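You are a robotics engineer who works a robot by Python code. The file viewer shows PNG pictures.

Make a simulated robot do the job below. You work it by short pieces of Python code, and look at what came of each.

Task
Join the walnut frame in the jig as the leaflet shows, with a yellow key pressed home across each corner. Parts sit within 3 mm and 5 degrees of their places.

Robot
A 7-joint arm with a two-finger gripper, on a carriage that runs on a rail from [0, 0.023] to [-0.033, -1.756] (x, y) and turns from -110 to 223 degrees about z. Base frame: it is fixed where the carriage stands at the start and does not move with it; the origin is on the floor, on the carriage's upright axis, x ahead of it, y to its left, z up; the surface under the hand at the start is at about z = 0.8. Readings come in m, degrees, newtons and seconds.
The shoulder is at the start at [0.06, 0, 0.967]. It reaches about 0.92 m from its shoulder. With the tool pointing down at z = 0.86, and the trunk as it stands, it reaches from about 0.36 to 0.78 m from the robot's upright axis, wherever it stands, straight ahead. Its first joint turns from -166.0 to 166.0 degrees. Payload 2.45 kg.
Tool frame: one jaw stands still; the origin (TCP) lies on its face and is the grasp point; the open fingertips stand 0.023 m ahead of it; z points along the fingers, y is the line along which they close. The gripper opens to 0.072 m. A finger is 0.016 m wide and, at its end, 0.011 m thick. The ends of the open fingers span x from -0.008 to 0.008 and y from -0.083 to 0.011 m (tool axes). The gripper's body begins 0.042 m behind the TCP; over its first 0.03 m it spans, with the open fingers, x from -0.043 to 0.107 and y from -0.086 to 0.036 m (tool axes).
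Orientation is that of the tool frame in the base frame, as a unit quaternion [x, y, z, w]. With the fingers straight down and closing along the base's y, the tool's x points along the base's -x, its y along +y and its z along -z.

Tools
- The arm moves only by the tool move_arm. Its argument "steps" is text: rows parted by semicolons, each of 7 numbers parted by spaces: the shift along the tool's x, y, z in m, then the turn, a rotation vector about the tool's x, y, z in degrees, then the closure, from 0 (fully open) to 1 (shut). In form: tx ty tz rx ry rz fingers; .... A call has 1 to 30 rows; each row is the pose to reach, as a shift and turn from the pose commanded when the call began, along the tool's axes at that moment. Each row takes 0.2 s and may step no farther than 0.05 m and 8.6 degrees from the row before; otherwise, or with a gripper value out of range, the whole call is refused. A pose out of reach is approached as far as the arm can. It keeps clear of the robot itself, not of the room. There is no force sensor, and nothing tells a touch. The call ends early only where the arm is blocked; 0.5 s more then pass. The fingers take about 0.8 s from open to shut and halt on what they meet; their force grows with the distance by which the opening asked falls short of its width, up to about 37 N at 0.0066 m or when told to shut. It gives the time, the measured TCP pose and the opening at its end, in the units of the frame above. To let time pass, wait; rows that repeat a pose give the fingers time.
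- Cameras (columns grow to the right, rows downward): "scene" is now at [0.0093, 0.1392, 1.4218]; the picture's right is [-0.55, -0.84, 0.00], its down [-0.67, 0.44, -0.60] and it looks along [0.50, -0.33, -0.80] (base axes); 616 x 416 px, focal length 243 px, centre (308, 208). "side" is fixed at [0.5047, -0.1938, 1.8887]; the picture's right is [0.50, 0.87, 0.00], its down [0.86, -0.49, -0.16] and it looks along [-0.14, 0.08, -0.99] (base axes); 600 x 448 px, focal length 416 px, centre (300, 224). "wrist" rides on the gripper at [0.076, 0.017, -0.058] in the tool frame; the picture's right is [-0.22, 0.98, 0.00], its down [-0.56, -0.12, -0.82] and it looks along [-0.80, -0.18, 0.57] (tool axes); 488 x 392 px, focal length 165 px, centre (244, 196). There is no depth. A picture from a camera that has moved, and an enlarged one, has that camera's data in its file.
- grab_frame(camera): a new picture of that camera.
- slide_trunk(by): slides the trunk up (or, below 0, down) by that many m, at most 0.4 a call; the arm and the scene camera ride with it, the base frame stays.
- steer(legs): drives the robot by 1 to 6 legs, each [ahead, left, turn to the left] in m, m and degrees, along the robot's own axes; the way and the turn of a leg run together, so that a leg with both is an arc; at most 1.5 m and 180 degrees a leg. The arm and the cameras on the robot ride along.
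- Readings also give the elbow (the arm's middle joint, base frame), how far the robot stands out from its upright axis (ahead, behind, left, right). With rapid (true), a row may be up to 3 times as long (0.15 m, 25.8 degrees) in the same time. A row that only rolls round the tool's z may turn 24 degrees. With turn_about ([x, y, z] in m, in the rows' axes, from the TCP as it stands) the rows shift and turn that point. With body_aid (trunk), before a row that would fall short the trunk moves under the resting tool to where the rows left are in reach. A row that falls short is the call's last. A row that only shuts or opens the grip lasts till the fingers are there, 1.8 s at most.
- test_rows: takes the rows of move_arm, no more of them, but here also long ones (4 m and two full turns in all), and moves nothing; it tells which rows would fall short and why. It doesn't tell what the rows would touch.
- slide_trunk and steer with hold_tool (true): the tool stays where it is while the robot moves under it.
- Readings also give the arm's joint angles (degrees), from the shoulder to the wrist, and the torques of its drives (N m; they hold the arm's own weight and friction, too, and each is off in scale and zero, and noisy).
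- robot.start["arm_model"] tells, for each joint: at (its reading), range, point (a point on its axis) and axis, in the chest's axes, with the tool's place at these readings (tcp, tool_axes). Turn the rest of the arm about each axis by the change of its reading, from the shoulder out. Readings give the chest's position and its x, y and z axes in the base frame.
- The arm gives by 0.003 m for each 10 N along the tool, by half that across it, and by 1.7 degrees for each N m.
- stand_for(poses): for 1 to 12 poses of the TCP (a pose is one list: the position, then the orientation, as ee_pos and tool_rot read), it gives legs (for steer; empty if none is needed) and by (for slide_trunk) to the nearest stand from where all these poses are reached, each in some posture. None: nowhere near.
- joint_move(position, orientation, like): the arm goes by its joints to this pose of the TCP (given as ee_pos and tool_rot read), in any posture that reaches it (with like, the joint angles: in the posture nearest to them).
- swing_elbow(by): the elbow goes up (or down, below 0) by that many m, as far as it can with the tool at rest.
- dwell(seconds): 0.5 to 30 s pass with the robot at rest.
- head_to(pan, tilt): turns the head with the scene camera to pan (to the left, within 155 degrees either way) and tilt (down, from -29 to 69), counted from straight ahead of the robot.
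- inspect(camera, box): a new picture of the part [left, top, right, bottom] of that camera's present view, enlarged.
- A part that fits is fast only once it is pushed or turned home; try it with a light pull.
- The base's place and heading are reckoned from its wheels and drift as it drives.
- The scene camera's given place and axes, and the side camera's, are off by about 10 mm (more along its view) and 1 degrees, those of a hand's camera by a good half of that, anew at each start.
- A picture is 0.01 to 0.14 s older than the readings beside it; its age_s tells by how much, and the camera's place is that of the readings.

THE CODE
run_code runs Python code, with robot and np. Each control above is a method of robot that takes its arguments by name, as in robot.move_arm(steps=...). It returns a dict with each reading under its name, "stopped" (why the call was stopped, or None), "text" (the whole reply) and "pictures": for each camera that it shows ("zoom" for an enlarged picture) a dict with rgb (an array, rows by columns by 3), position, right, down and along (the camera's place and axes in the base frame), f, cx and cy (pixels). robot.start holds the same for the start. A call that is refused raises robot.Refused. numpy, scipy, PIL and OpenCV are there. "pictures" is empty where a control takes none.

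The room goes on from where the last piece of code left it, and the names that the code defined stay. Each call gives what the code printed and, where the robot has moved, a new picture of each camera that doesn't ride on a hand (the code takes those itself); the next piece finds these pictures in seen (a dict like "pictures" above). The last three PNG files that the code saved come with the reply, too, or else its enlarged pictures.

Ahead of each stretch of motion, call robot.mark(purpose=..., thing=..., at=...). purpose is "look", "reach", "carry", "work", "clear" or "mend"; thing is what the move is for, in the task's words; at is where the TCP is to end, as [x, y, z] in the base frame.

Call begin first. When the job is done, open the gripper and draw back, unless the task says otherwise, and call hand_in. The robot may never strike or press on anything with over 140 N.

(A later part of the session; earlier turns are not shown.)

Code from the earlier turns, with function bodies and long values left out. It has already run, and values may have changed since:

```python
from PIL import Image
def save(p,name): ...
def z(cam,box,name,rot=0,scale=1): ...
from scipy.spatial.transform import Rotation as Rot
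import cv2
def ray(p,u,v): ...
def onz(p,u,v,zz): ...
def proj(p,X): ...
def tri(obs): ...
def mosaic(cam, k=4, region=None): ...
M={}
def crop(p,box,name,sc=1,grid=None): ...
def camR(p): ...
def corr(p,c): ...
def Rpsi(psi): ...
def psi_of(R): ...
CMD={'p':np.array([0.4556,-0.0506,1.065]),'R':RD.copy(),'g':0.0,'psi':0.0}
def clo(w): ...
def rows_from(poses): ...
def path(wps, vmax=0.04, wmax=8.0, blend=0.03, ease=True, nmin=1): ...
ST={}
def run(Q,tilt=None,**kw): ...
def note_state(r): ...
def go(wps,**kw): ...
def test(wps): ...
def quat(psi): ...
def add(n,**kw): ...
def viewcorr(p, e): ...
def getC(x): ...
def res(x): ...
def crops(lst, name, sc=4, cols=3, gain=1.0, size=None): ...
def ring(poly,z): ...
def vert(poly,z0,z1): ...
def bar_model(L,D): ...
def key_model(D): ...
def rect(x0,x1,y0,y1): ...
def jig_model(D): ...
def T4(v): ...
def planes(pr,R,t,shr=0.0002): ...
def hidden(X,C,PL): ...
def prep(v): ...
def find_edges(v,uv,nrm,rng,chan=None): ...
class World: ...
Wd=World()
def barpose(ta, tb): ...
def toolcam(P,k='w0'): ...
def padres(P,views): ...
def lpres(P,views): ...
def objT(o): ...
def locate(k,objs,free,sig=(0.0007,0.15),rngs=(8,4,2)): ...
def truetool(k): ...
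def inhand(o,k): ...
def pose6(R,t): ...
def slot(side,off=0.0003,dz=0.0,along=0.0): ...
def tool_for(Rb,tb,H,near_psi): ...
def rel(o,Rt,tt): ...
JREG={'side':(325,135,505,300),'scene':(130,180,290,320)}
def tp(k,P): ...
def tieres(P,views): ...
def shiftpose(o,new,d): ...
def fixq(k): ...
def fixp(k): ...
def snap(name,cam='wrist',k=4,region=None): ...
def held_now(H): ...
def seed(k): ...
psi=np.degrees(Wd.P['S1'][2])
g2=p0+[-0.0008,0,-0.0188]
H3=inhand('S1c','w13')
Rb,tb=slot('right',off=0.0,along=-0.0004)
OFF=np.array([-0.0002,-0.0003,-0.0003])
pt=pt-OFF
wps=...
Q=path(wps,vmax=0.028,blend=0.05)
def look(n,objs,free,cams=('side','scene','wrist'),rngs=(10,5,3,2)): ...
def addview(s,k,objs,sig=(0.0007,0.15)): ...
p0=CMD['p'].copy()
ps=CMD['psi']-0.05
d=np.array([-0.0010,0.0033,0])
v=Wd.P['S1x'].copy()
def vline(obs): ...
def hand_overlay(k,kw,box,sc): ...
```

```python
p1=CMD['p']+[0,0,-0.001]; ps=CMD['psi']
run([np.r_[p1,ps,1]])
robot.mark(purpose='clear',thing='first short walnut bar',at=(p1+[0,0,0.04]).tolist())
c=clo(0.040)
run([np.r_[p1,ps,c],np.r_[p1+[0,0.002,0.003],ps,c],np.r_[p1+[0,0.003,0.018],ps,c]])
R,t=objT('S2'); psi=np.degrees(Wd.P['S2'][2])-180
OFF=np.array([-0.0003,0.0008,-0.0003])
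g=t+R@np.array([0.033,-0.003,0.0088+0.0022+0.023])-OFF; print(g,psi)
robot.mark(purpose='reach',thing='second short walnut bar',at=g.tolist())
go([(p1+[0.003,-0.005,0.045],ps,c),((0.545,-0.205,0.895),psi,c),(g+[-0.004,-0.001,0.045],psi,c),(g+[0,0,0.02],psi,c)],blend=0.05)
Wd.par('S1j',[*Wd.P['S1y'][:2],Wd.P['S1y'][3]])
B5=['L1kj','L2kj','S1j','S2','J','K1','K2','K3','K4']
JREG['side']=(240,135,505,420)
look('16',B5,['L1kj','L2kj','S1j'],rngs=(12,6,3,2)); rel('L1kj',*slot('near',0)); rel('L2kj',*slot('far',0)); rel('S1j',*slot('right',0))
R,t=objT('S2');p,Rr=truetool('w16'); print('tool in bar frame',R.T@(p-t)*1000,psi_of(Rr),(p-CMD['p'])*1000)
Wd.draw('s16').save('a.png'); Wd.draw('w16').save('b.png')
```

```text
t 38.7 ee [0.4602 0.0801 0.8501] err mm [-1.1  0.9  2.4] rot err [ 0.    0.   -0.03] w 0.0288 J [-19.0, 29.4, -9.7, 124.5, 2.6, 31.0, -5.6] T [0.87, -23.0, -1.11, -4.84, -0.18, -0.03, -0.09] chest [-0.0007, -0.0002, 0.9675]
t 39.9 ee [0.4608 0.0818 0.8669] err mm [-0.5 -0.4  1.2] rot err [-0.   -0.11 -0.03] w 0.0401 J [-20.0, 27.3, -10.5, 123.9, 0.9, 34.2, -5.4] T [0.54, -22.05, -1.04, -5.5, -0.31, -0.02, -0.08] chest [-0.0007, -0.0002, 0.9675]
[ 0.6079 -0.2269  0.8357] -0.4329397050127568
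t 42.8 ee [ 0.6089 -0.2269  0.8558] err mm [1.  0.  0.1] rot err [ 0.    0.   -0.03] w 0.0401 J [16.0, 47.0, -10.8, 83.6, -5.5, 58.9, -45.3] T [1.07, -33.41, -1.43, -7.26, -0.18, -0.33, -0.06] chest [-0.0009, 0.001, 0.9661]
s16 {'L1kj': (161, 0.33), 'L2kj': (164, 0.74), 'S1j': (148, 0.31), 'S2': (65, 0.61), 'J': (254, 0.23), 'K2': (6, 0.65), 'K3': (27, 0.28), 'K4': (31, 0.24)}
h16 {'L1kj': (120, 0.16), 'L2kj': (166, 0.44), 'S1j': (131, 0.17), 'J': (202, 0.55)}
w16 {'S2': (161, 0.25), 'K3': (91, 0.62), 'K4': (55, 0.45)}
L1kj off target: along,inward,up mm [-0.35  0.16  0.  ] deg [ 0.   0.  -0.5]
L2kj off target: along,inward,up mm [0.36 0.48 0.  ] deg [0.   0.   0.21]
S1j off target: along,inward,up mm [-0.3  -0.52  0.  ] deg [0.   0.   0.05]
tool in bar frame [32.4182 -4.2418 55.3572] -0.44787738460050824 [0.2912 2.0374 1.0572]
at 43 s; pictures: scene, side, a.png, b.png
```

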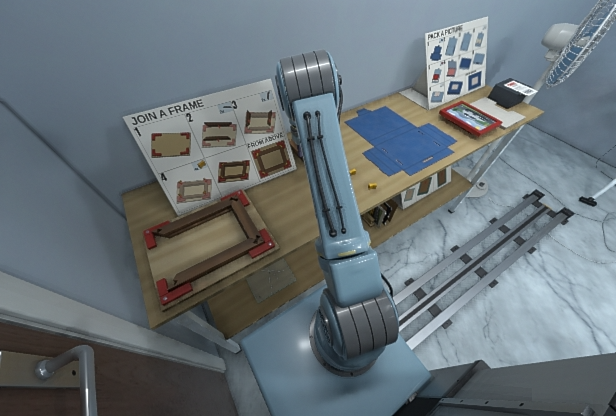

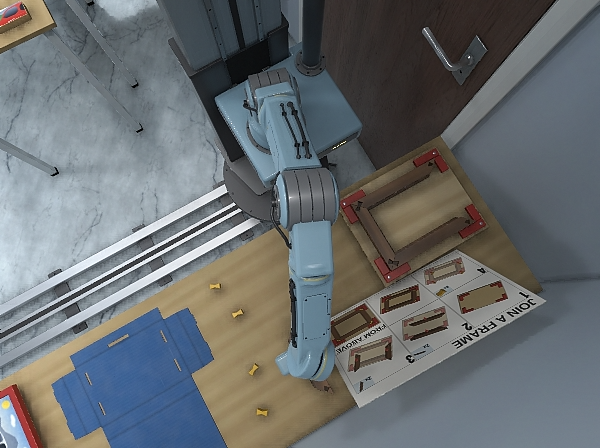

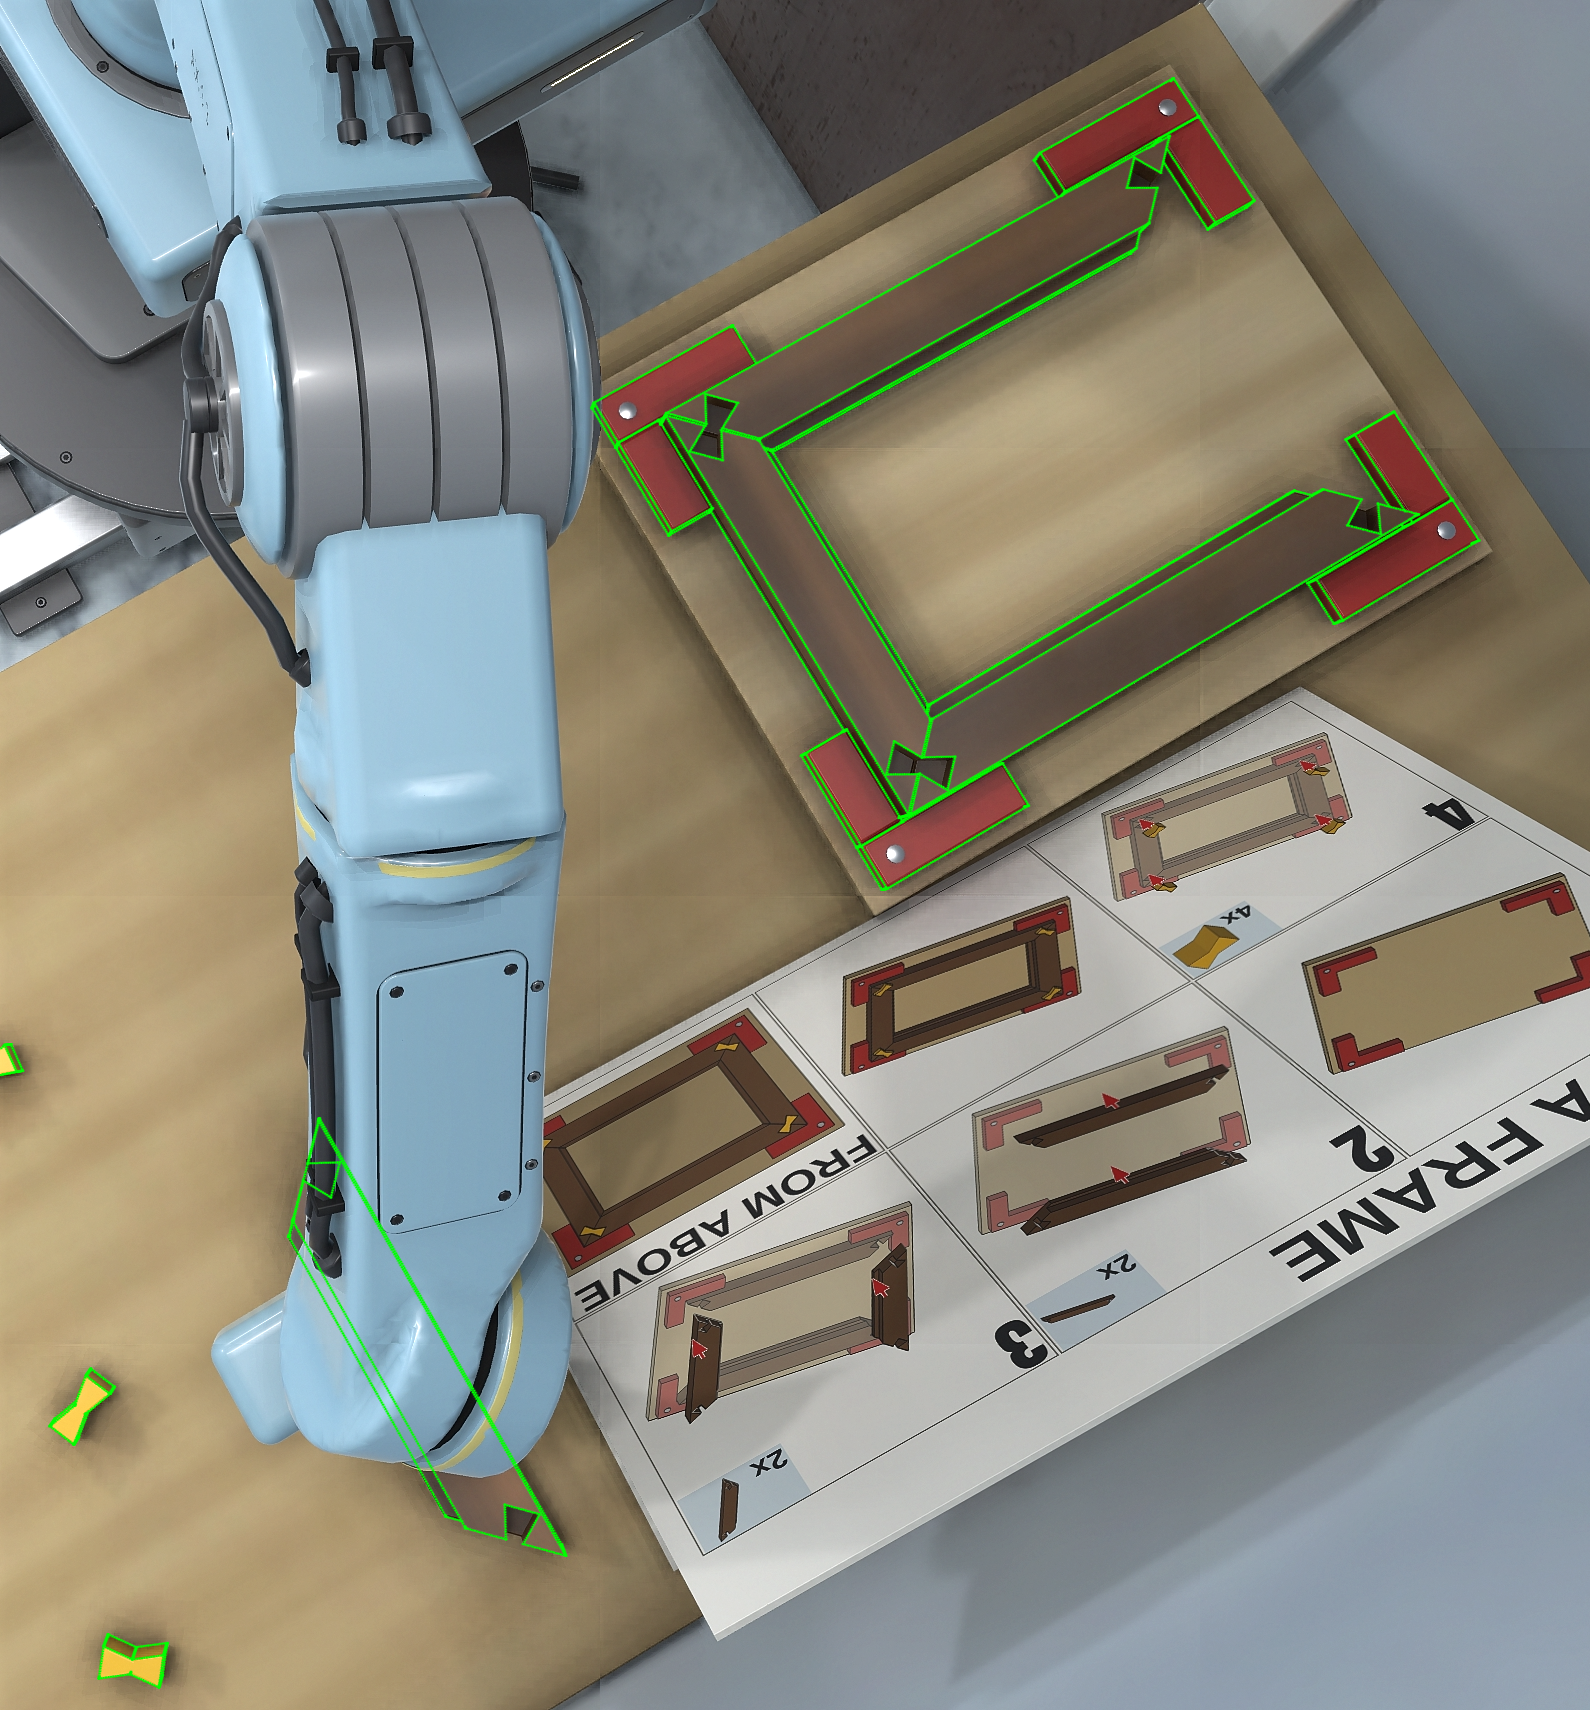

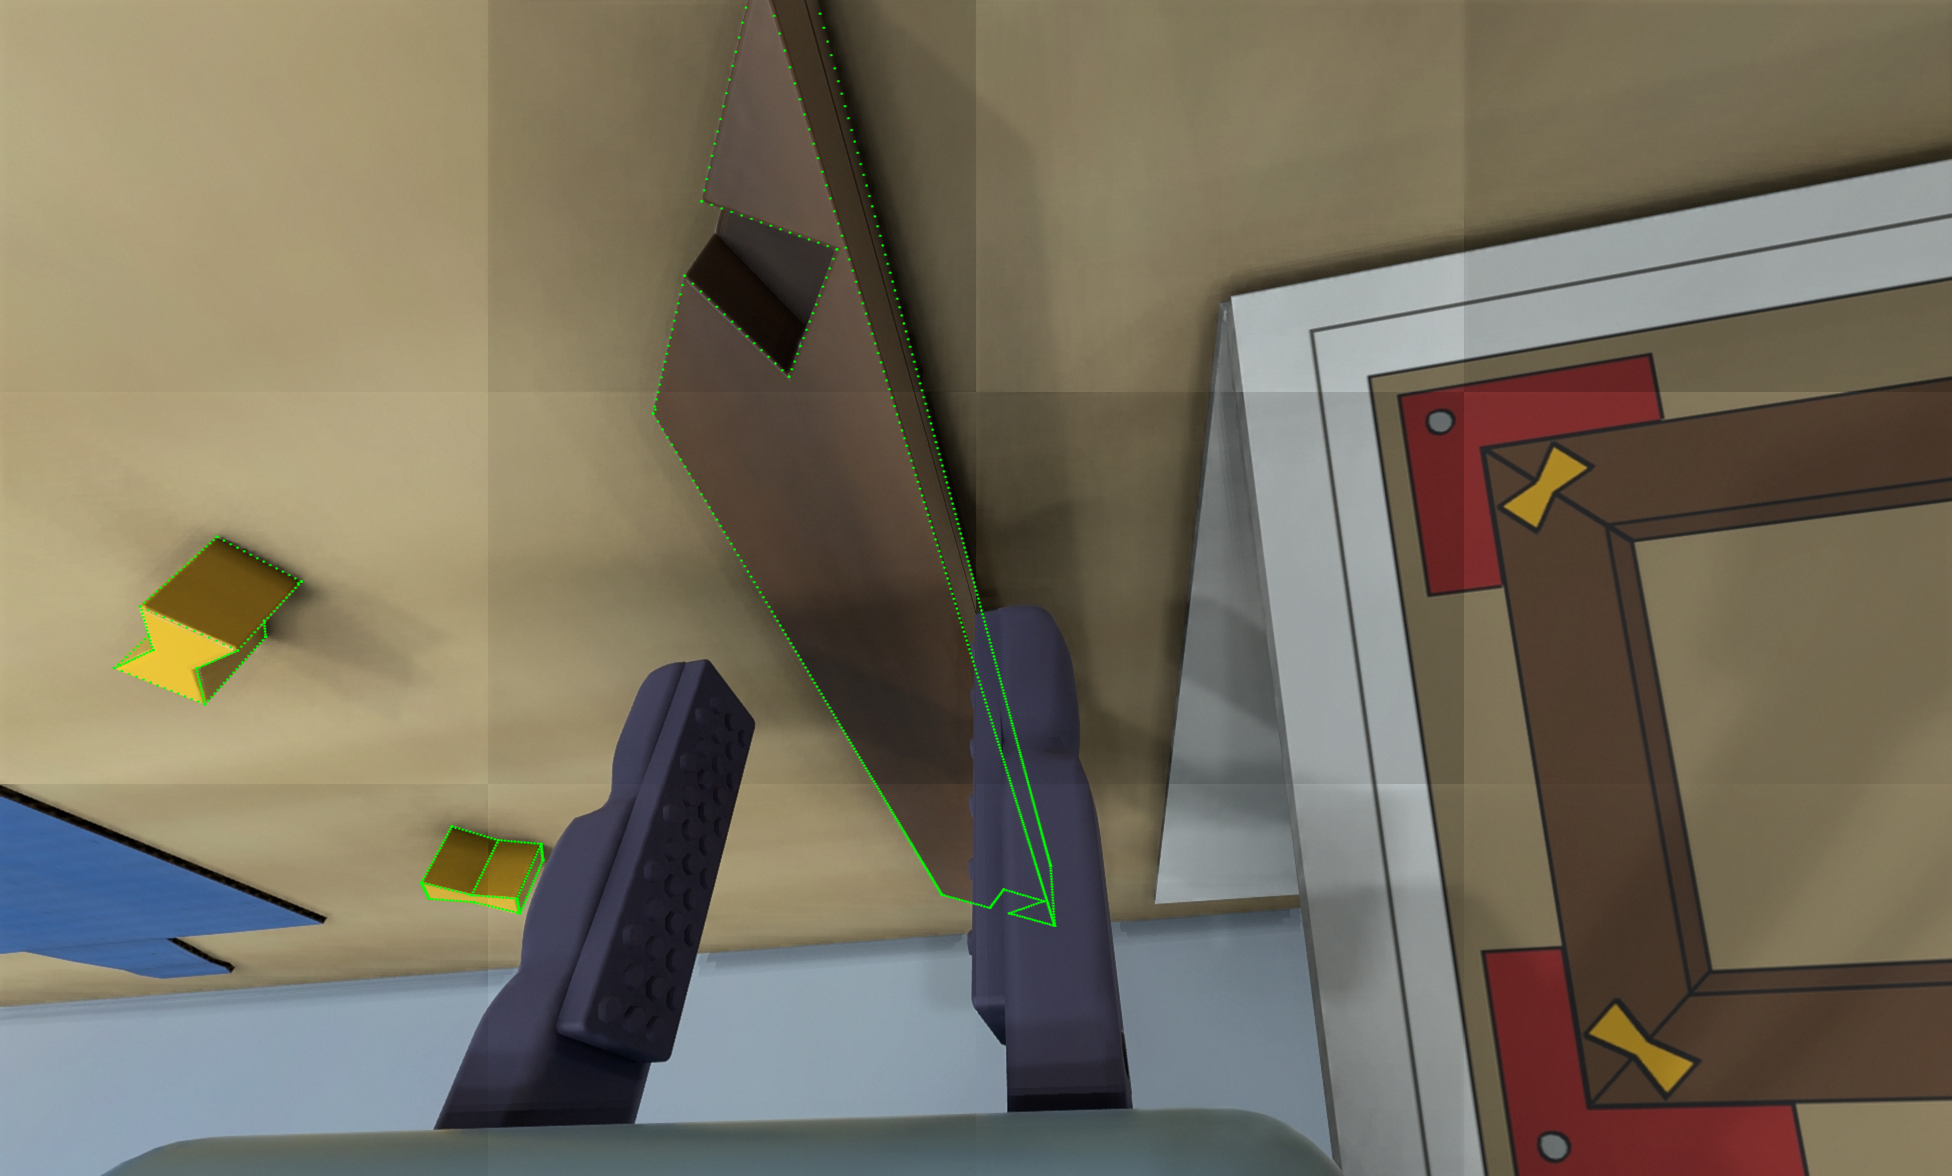

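```python
p0=CMD['p'].copy(); psi=CMD['psi']; c=CMD['g']; g2=p0+[0,-0.0033,-0.0215]
robot.mark(purpose='reach',thing='second short walnut bar',at=g2.tolist())
run([np.r_[p0+[0,-0.001,-0.009],psi,c],np.r_[p0+[0,-0.0018,-0.018],psi,c],np.r_[p0+[0,-0.003,-0.0215],psi,c],np.r_[g2,psi,1],np.r_[g2,psi,1]])
Wd.par('S2c',Wd.P['S2']); OFF=np.array([0.0003,0.0015,0.0007])
JREG['side']=(270,340,370,415)
look('17',['S2c','K3','K4'],['S2c'],cams=('side','wrist'),rngs=(14,8,4,2))
H4=inhand('S2c','w17'); print(H4,(truetool('w17')[0]-CMD['p'])*1000); Wd.show(['S2c','S2'])
Wd.draw('w17',box=(0,0,1500,1176)).save('a.png')
```

```text
t 44.6 ee [ 0.6072 -0.2304  0.8339] err mm [-0.7 -0.2 -0.3] rot err [ 0.11 -0.   -0.03] w 0.029 J [16.6, 48.9, -10.3, 84.0, -4.4, 56.1, -44.9] T [0.81, -33.6, -1.44, -8.15, -0.31, -0.09, -0.1] chest [-0.0009, 0.001, 0.966]
s17 {'S2c': (56, 0.59)}
w17 {'S2c': (168, 0.28), 'K3': (102, 0.73), 'K4': (63, 0.52)}
(array([[ 1.    ,  0.0003,  0.0018],
       [ 0.0003, -1.    , -0.0008],
       [ 0.0018,  0.0008, -1.    ]]), array([-0.0336,  0.0002,  0.0329])) [-0.4986  1.5763  0.1351]
S2c [ 640.91 -228.82 3131.87] +- [0.09 0.11 1.07]
S2 [ 640.55 -229.39 3134.04] +- [0.]
at 45 s; pictures: scene, side, a.png
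```

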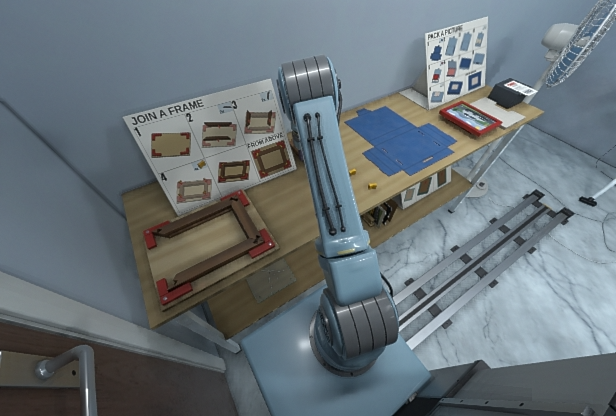

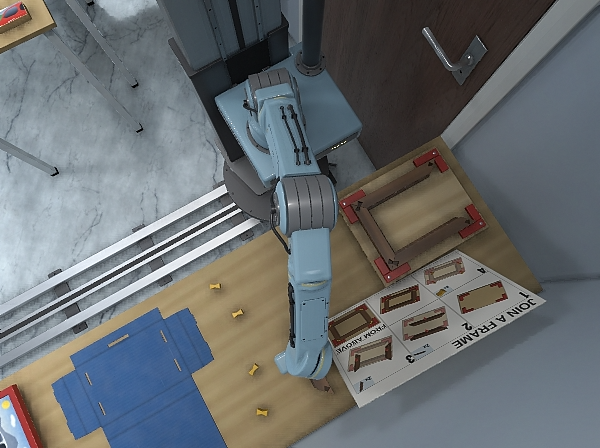

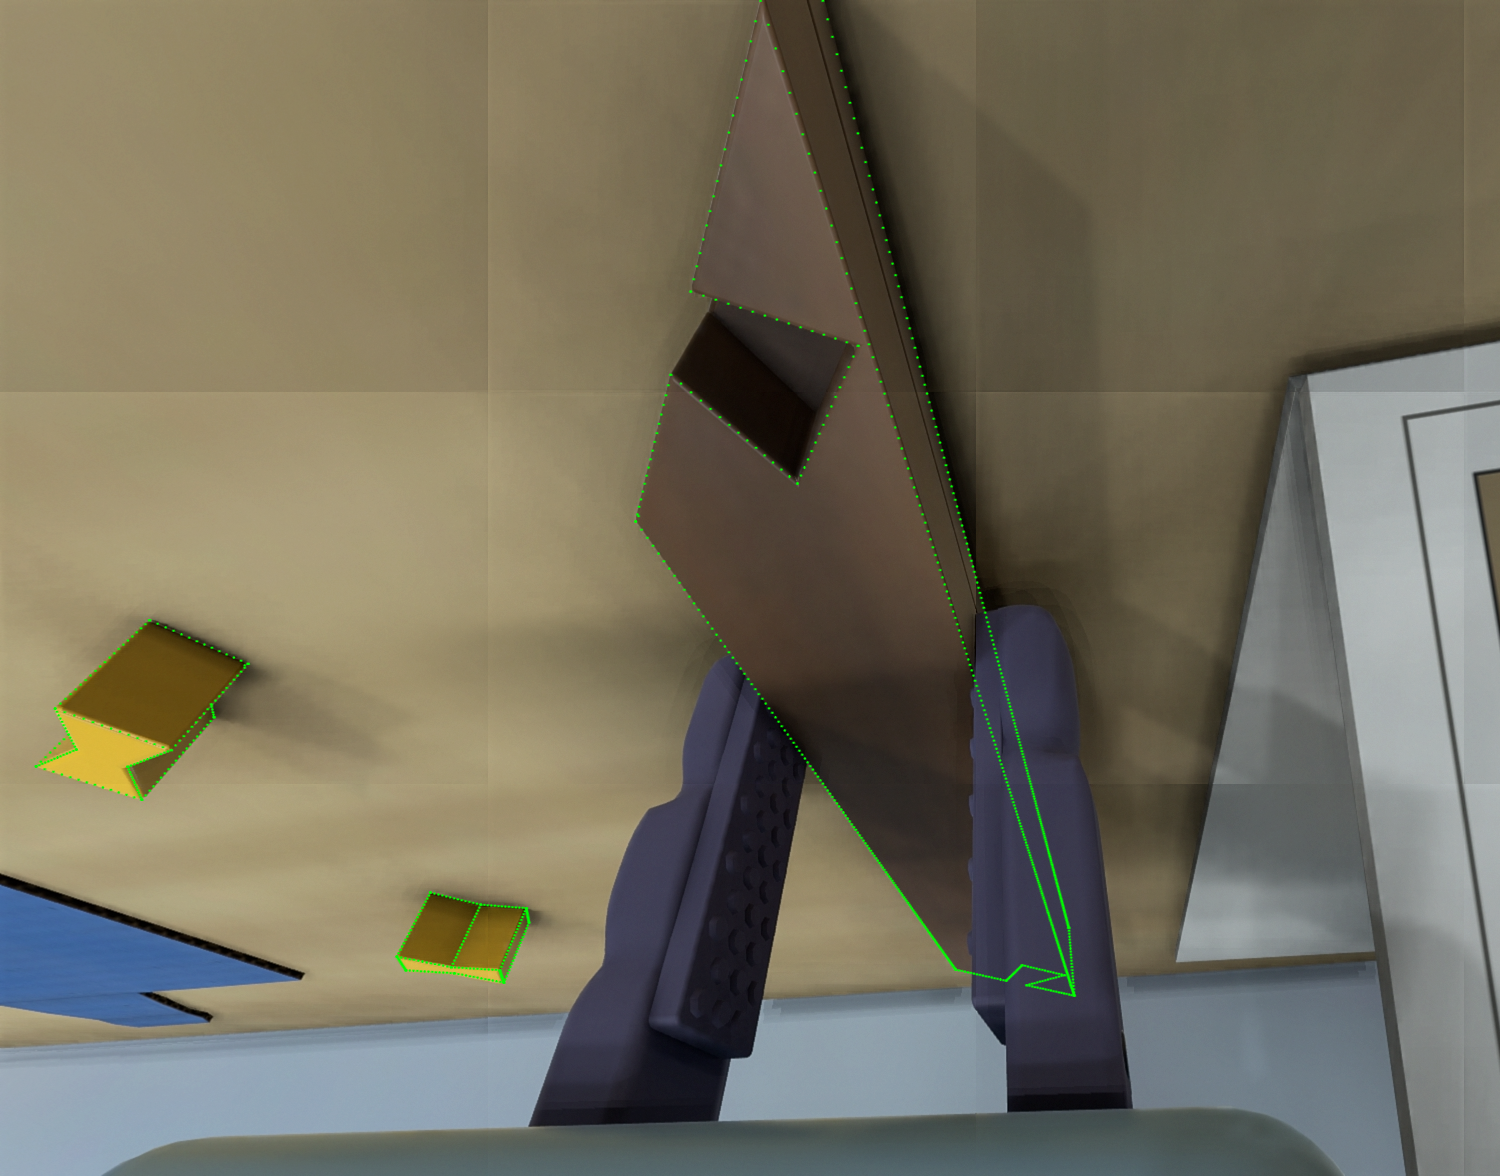

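```python
Rb,tb=slot('left',off=0.0002,along=0.0002); pt,ps=tool_for(Rb,tb,H4,0); print(pt,ps)
OFF=np.array([0.0003,-0.0005,0.0003]); pt=pt-OFF
robot.mark(purpose='carry',thing='second short walnut bar',at=pt.tolist())
wps=[(g2+[-0.008,-0.003,0.045],psi,1),((0.448,-0.235,0.897),psi,1),((0.434,0.05,0.897),ps,1),(pt+[0,0.006,0.048],ps,1),(pt+[0,0.0055,0.026],ps,1),(pt+[0,0.0055,0.015],ps,1)]
Q=path(wps,vmax=0.038,blend=0.045); print(len(Q)); run(Q); print(ST['elbow'])
Wd.par('S2x',held_now(H4),[1,1,1,1,0.005,0.02]); JREG['side']=(325,135,505,300)
look('18',['S2x','S1j','L1kj','L2kj','J'],['S2x'],rngs=(14,8,4,2))
rel('S2x',Rb,tb); print(inhand('S2x','w18'), (truetool('w18')[0]-CMD['p'])*1000)
Wd.draw('s18').save('a.png'); Wd.draw('h18').save('b.png'); Wd.draw('w18').save('c.png')
```

```text
[0.4327 0.3088 0.8472] -1.0880337349193223
22
t 49.5 ee [0.4307 0.3165 0.8622] err mm [-1.7  1.7  0.3] rot err [0.   0.11 0.06] w 0.029 J [-47.0, 34.9, -9.0, 108.3, -2.9, 43.6, 22.7] T [0.72, -27.49, -1.1, -6.26, -0.17, -0.17, -0.04] chest [-0.001, 0.001, 0.9666]
[0.2436, 0.1878, 1.2809]
s18 {'S2x': (147, 0.26), 'S1j': (148, 0.31), 'L1kj': (162, 0.3), 'L2kj': (164, 0.77), 'J': (229, 0.23)}
h18 {'S2x': (72, 0.35), 'L1kj': (59, 0.16), 'J': (71, 0.95)}
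w18 {'S2x': (163, 0.52), 'S1j': (145, 0.33), 'L1kj': (236, 0.39), 'L2kj': (91, 0.65), 'J': (51, 0.15)}
S2x off target: along,inward,up mm [ 0.18 -6.7  16.72] deg [-0.41 -0.14 -0.05]
(array([[ 1.    ,  0.0012,  0.0002],
       [ 0.0013, -0.9999, -0.01  ],
       [ 0.0002,  0.01  , -0.9999]]), array([-0.0336,  0.0002,  0.033 ])) [0.3411 0.8127 2.2087]
at 49 s; pictures: scene, side, a.png, b.png, c.png
```

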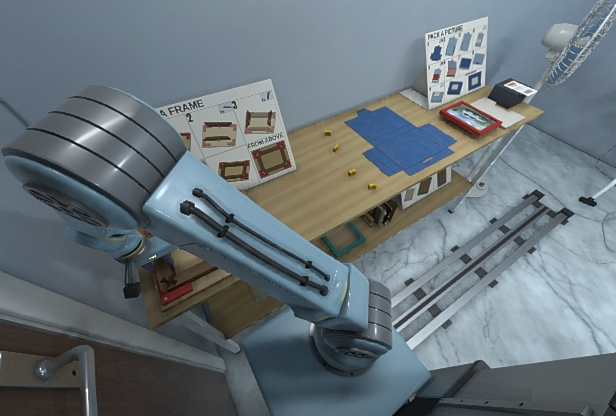

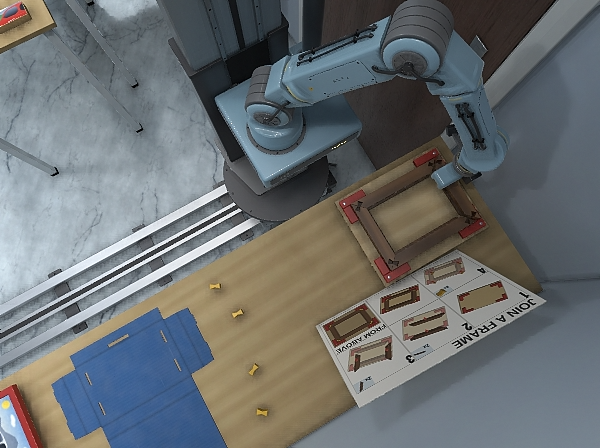

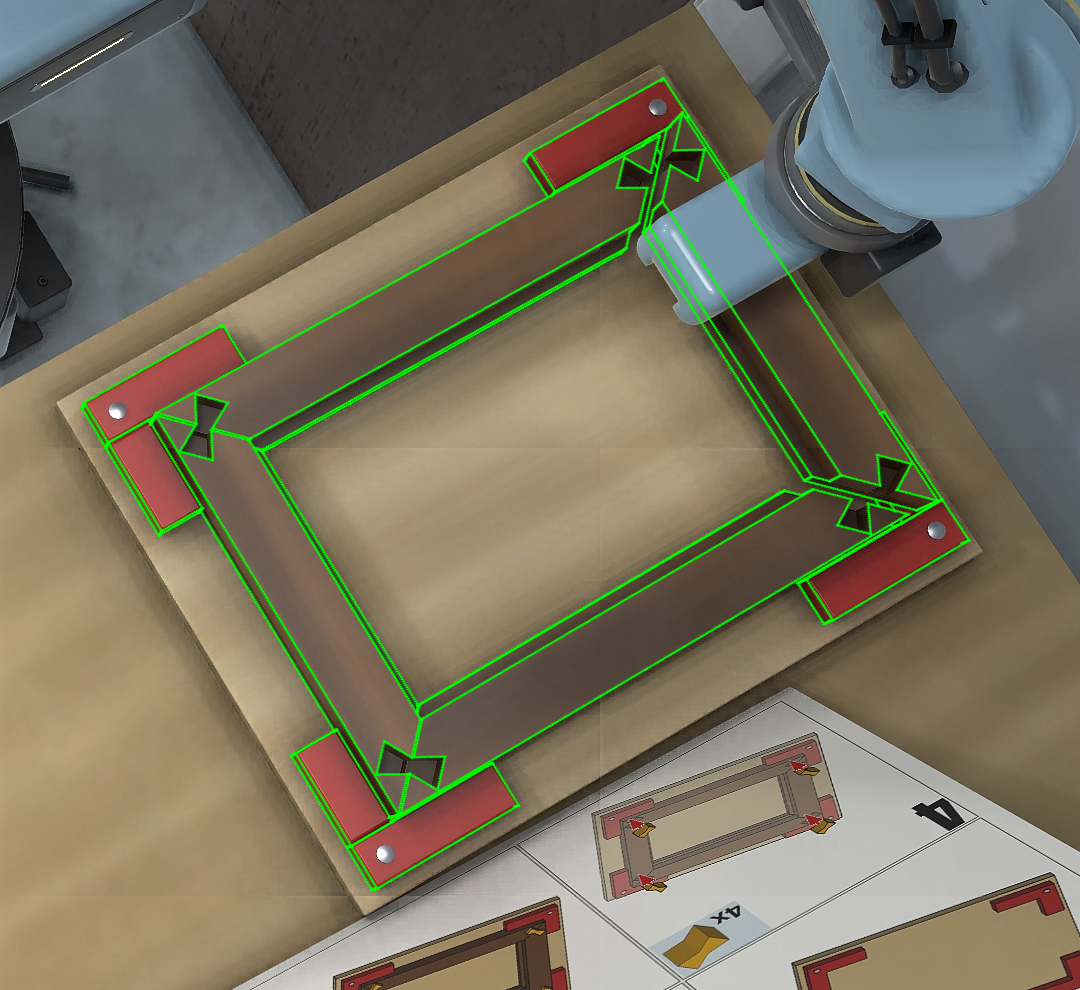

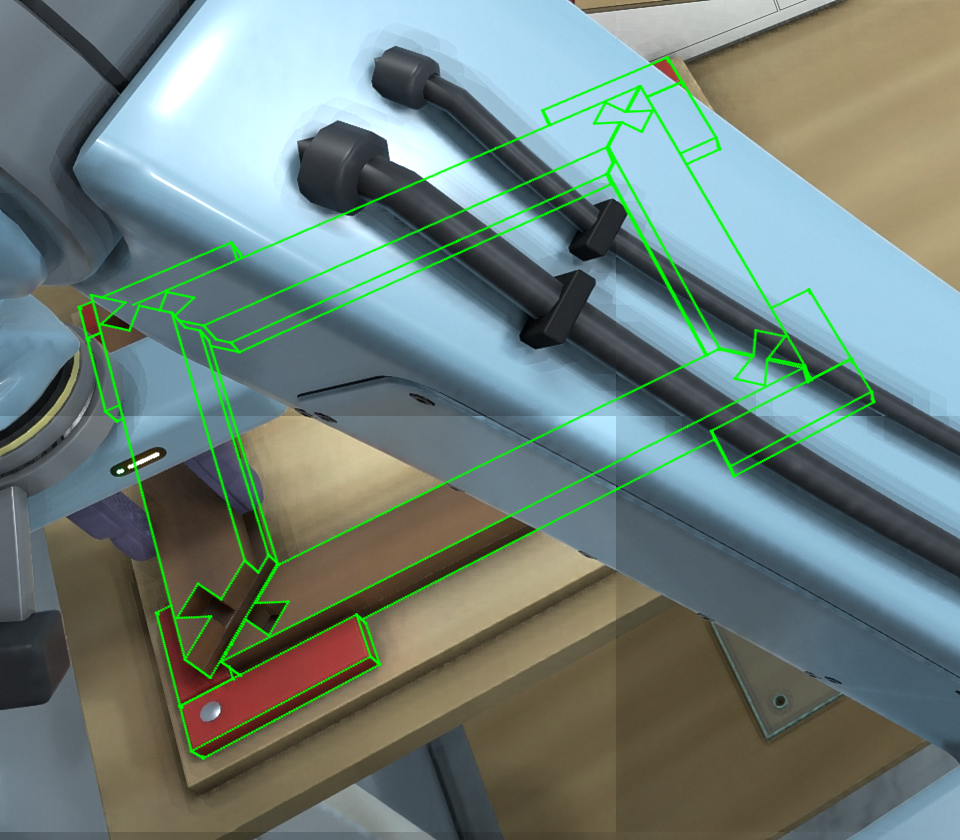

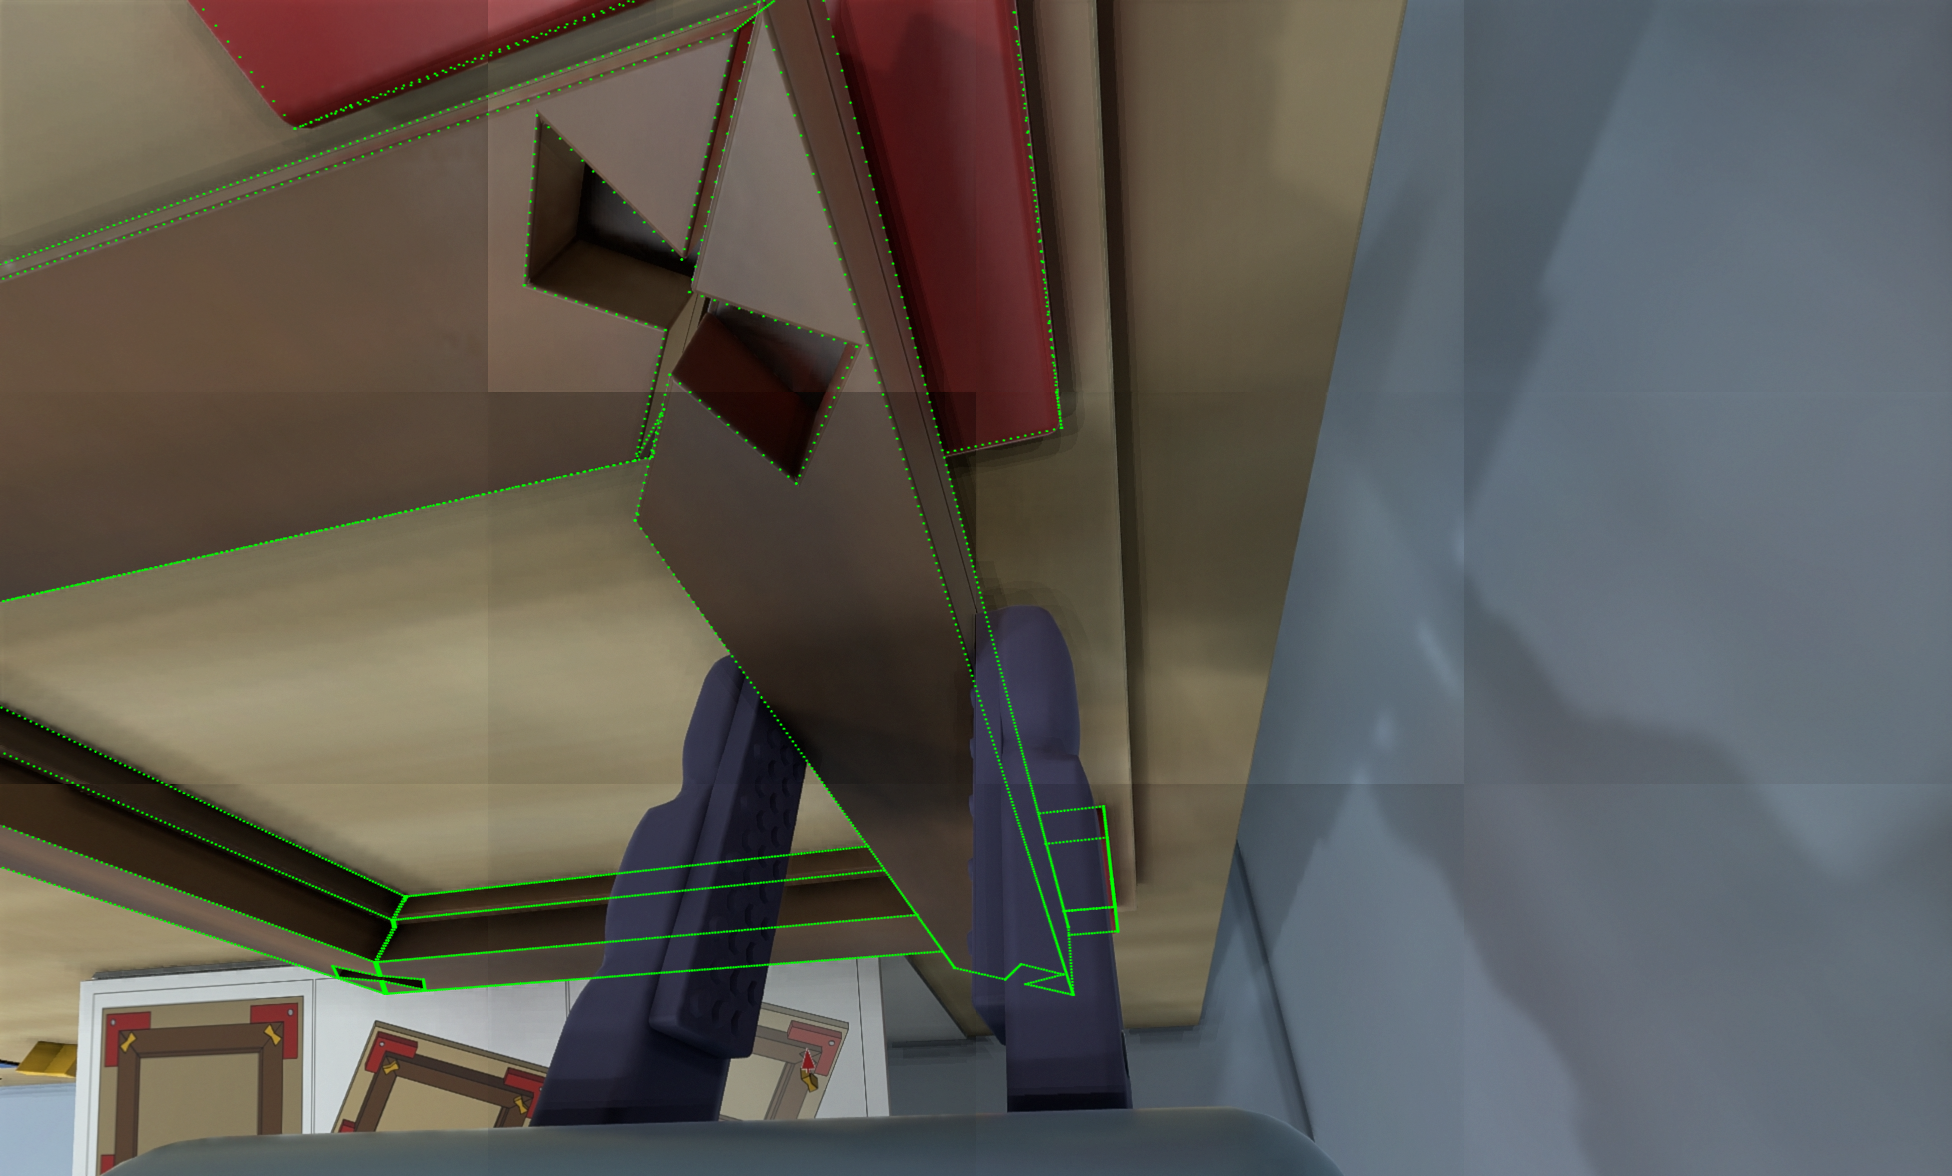

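```python
p0=CMD['p'].copy(); ps=CMD['psi']+0.05
run([np.r_[p0+[0,-0.002,-0.003],ps,1],np.r_[p0+[0,-0.004,-0.0042],ps,1],np.r_[p0+[0,-0.0055,-0.0045],ps,1],np.r_[p0+[0,-0.0065,-0.0045],ps,1]])
v=Wd.P['S2x'].copy(); v[:3]+=CMD['p']-p0; Wd.par('S2y',v,[1,1,1,1,0.003,0.003])
for a,b in[('L1mj','L1kj'),('L2mj','L2kj'),('S1mj','S1j')]: Wd.par(a,Wd.P[b])
OFF=np.array([0.0003,0.0008,0.0018])
look('19',['S2y','S1mj','L1mj','L2mj','J'],['S2y','S1mj','L1mj','L2mj'],rngs=(12,8,4,2))
rel('S2y',*slot('left',0)); rel('L1mj',*slot('near',0)); rel('L2mj',*slot('far',0)); rel('S1mj',*slot('right',0)); print(inhand('S2y','w19'), (truetool('w19')[0]-CMD['p'])*1000)
Wd.draw('w19',box=(0,0,1400,1176)).save('a.png')
crops([('s19',200,425,60),('s19',410,770,60),('s19',660,170,60),('s19',870,500,60)],'b.png',5,2,1.5)
```

```text
t 50.7 ee [0.4312 0.3099 0.8577] err mm [-1.2  1.6  0.3] rot err [0.   0.11 0.12] w 0.029 J [-46.3, 35.0, -8.8, 109.4, -2.4, 42.2, 22.3] T [1.65, -27.36, -1.2, -5.89, -0.23, -0.12, -0.11] chest [-0.0009, 0.0011, 0.9665]
s19 {'S2y': (122, 0.54), 'S1mj': (148, 0.35), 'L1mj': (160, 0.54), 'L2mj': (162, 0.87), 'J': (223, 0.21)}
h19 {'S2y': (61, 0.29), 'L1mj': (59, 0.32), 'J': (72, 0.37)}
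w19 {'S2y': (167, 0.56), 'S1mj': (143, 0.47), 'L1mj': (182, 0.39), 'L2mj': (91, 0.68), 'J': (124, 0.37)}
S2y off target: along,inward,up mm [ 1.22 -0.62 10.55] deg [-0.39 -0.14  0.  ]
L1mj off target: along,inward,up mm [ 0.21 -0.88  0.  ] deg [0.   0.   0.14]
L2mj off target: along,inward,up mm [-0.24  0.4   0.  ] deg [0.   0.   0.09]
S1mj off target: along,inward,up mm [-0.24 -0.55  0.  ] deg [0.   0.   0.01]
(array([[ 1.    ,  0.0027, -0.    ],
       [ 0.0027, -0.9999, -0.0111],
       [-0.0001,  0.0111, -0.9999]]), array([-0.0337,  0.0001,  0.033 ])) [-0.6893  1.0782  0.5438]
at 51 s; pictures: scene, side, a.png, b.png
```

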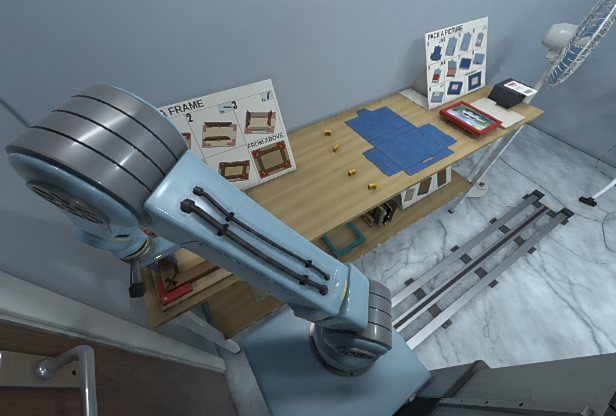

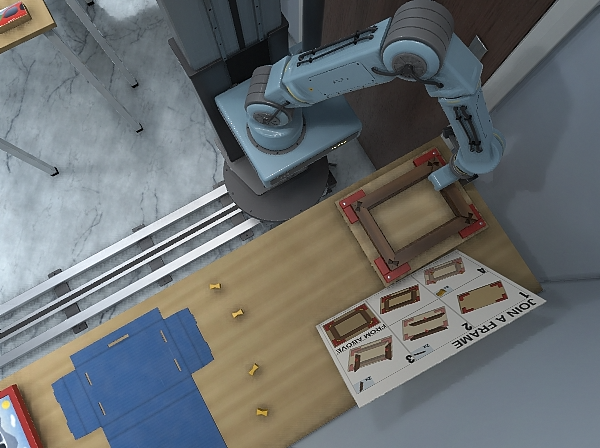

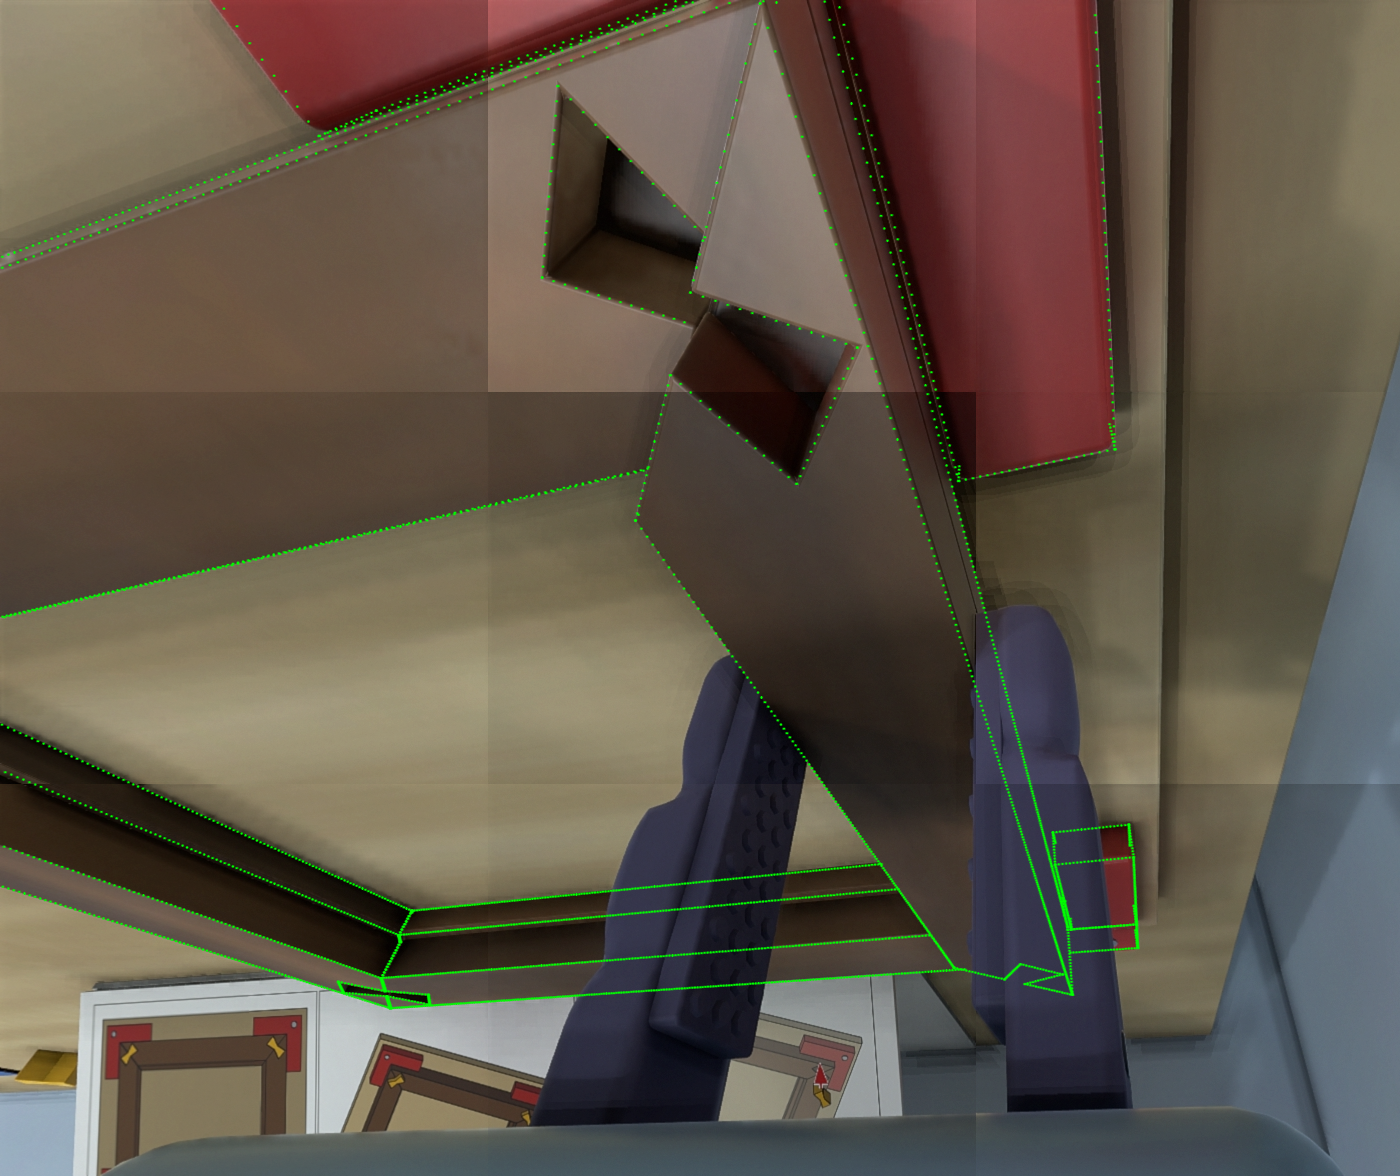

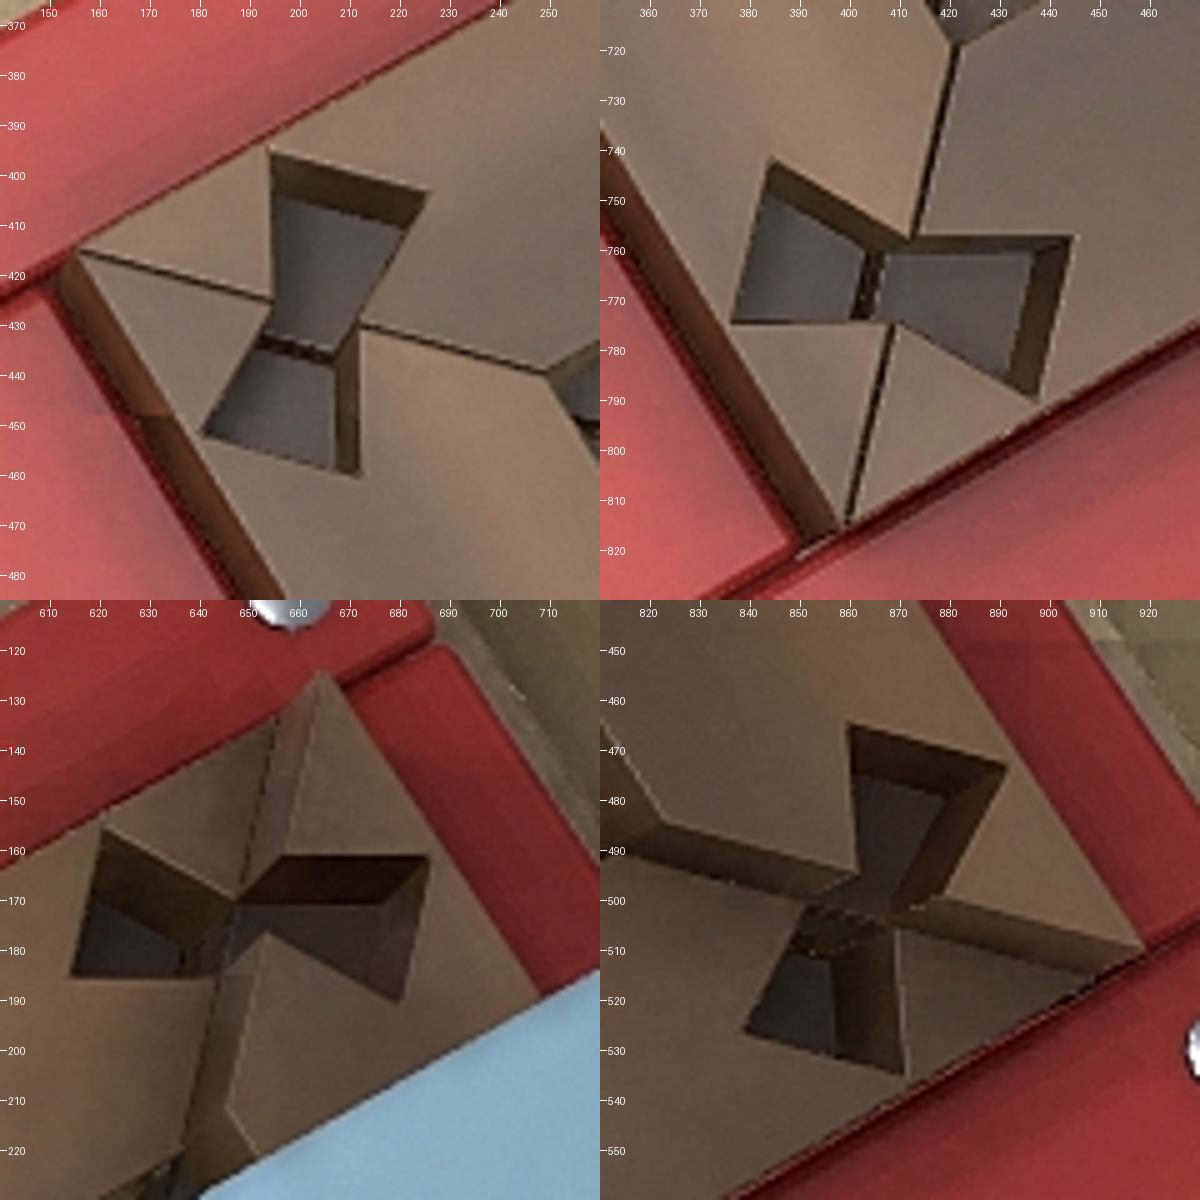

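```python
p0=CMD['p'].copy(); ps=CMD['psi']
run([np.r_[p0+[0.0005,-0.0001,-0.001],ps,1],np.r_[p0+[0.0005,-0.0001,-0.004],ps,1],np.r_[p0+[0.0005,-0.0001,-0.008],ps,1],np.r_[p0+[0.0005,-0.0001,-0.0108],ps,1]])
v=Wd.P['S2y'].copy(); v[:3]+=CMD['p']-p0; Wd.par('S2z',v,[1,1,1,1,0.003,0.003])
for a,b in[('L1nj','L1mj'),('L2nj','L2mj'),('S1nj','S1mj')]: Wd.par(a,Wd.P[b])
OFF=np.array([-0.0005,0.001,0.0007])
look('20',['S2z','S1nj','L1nj','L2nj','J'],['S2z','S1nj','L1nj','L2nj'],rngs=(12,8,4,2))
rel('S2z',*slot('left',0)); rel('L1nj',*slot('near',0)); rel('L2nj',*slot('far',0)); rel('S1nj',*slot('right',0)); print(inhand('S2z','w20'), (truetool('w20')[0]-CMD['p'])*1000)
Wd.draw('w20',box=(0,0,1400,1176)).save('a.png')
crops([('s20',200,425,60),('s20',410,770,60),('s20',650,170,60),('s20',865,500,60)],'b.png',5,2,1.5)
```

```text
t 51.7 ee [0.432  0.3091 0.8473] err mm [-0.9  0.9  0.7] rot err [-0.11  0.23  0.01] w 0.029 J [-45.9, 36.1, -8.5, 109.5, -1.8, 40.7, 22.4] T [1.18, -27.4, -0.89, -5.57, -0.14, -0.12, -0.08] chest [-0.0009, 0.001, 0.9665]
s20 {'S2z': (119, 0.38), 'S1nj': (147, 0.34), 'L1nj': (161, 0.38), 'L2nj': (165, 0.71), 'J': (226, 0.25)}
h20 {'S2z': (49, 0.31), 'L1nj': (58, 0.29), 'L2nj': (1, 0.03), 'J': (79, 0.62)}
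w20 {'S2z': (157, 0.46), 'S1nj': (146, 0.64), 'L1nj': (190, 0.27), 'L2nj': (95, 0.64), 'J': (101, 0.43)}
S2z off target: along,inward,up mm [-0.06  0.26  1.08] deg [-0.36 -0.13 -0.07]
L1nj off target: along,inward,up mm [ 0.13 -0.95  0.  ] deg [0.   0.   0.13]
L2nj off target: along,inward,up mm [-0.61 -0.5   0.  ] deg [0.   0.   0.15]
S1nj off target: along,inward,up mm [-0.28 -0.62  0.  ] deg [ 0.    0.   -0.03]
(array([[ 1.    ,  0.0033,  0.0017],
       [ 0.0033, -0.9999, -0.0115],
       [ 0.0016,  0.0115, -0.9999]]), array([-0.0337, -0.0001,  0.0333])) [0.0822 0.5715 2.1905]
at 52 s; pictures: scene, side, a.png, b.png
```

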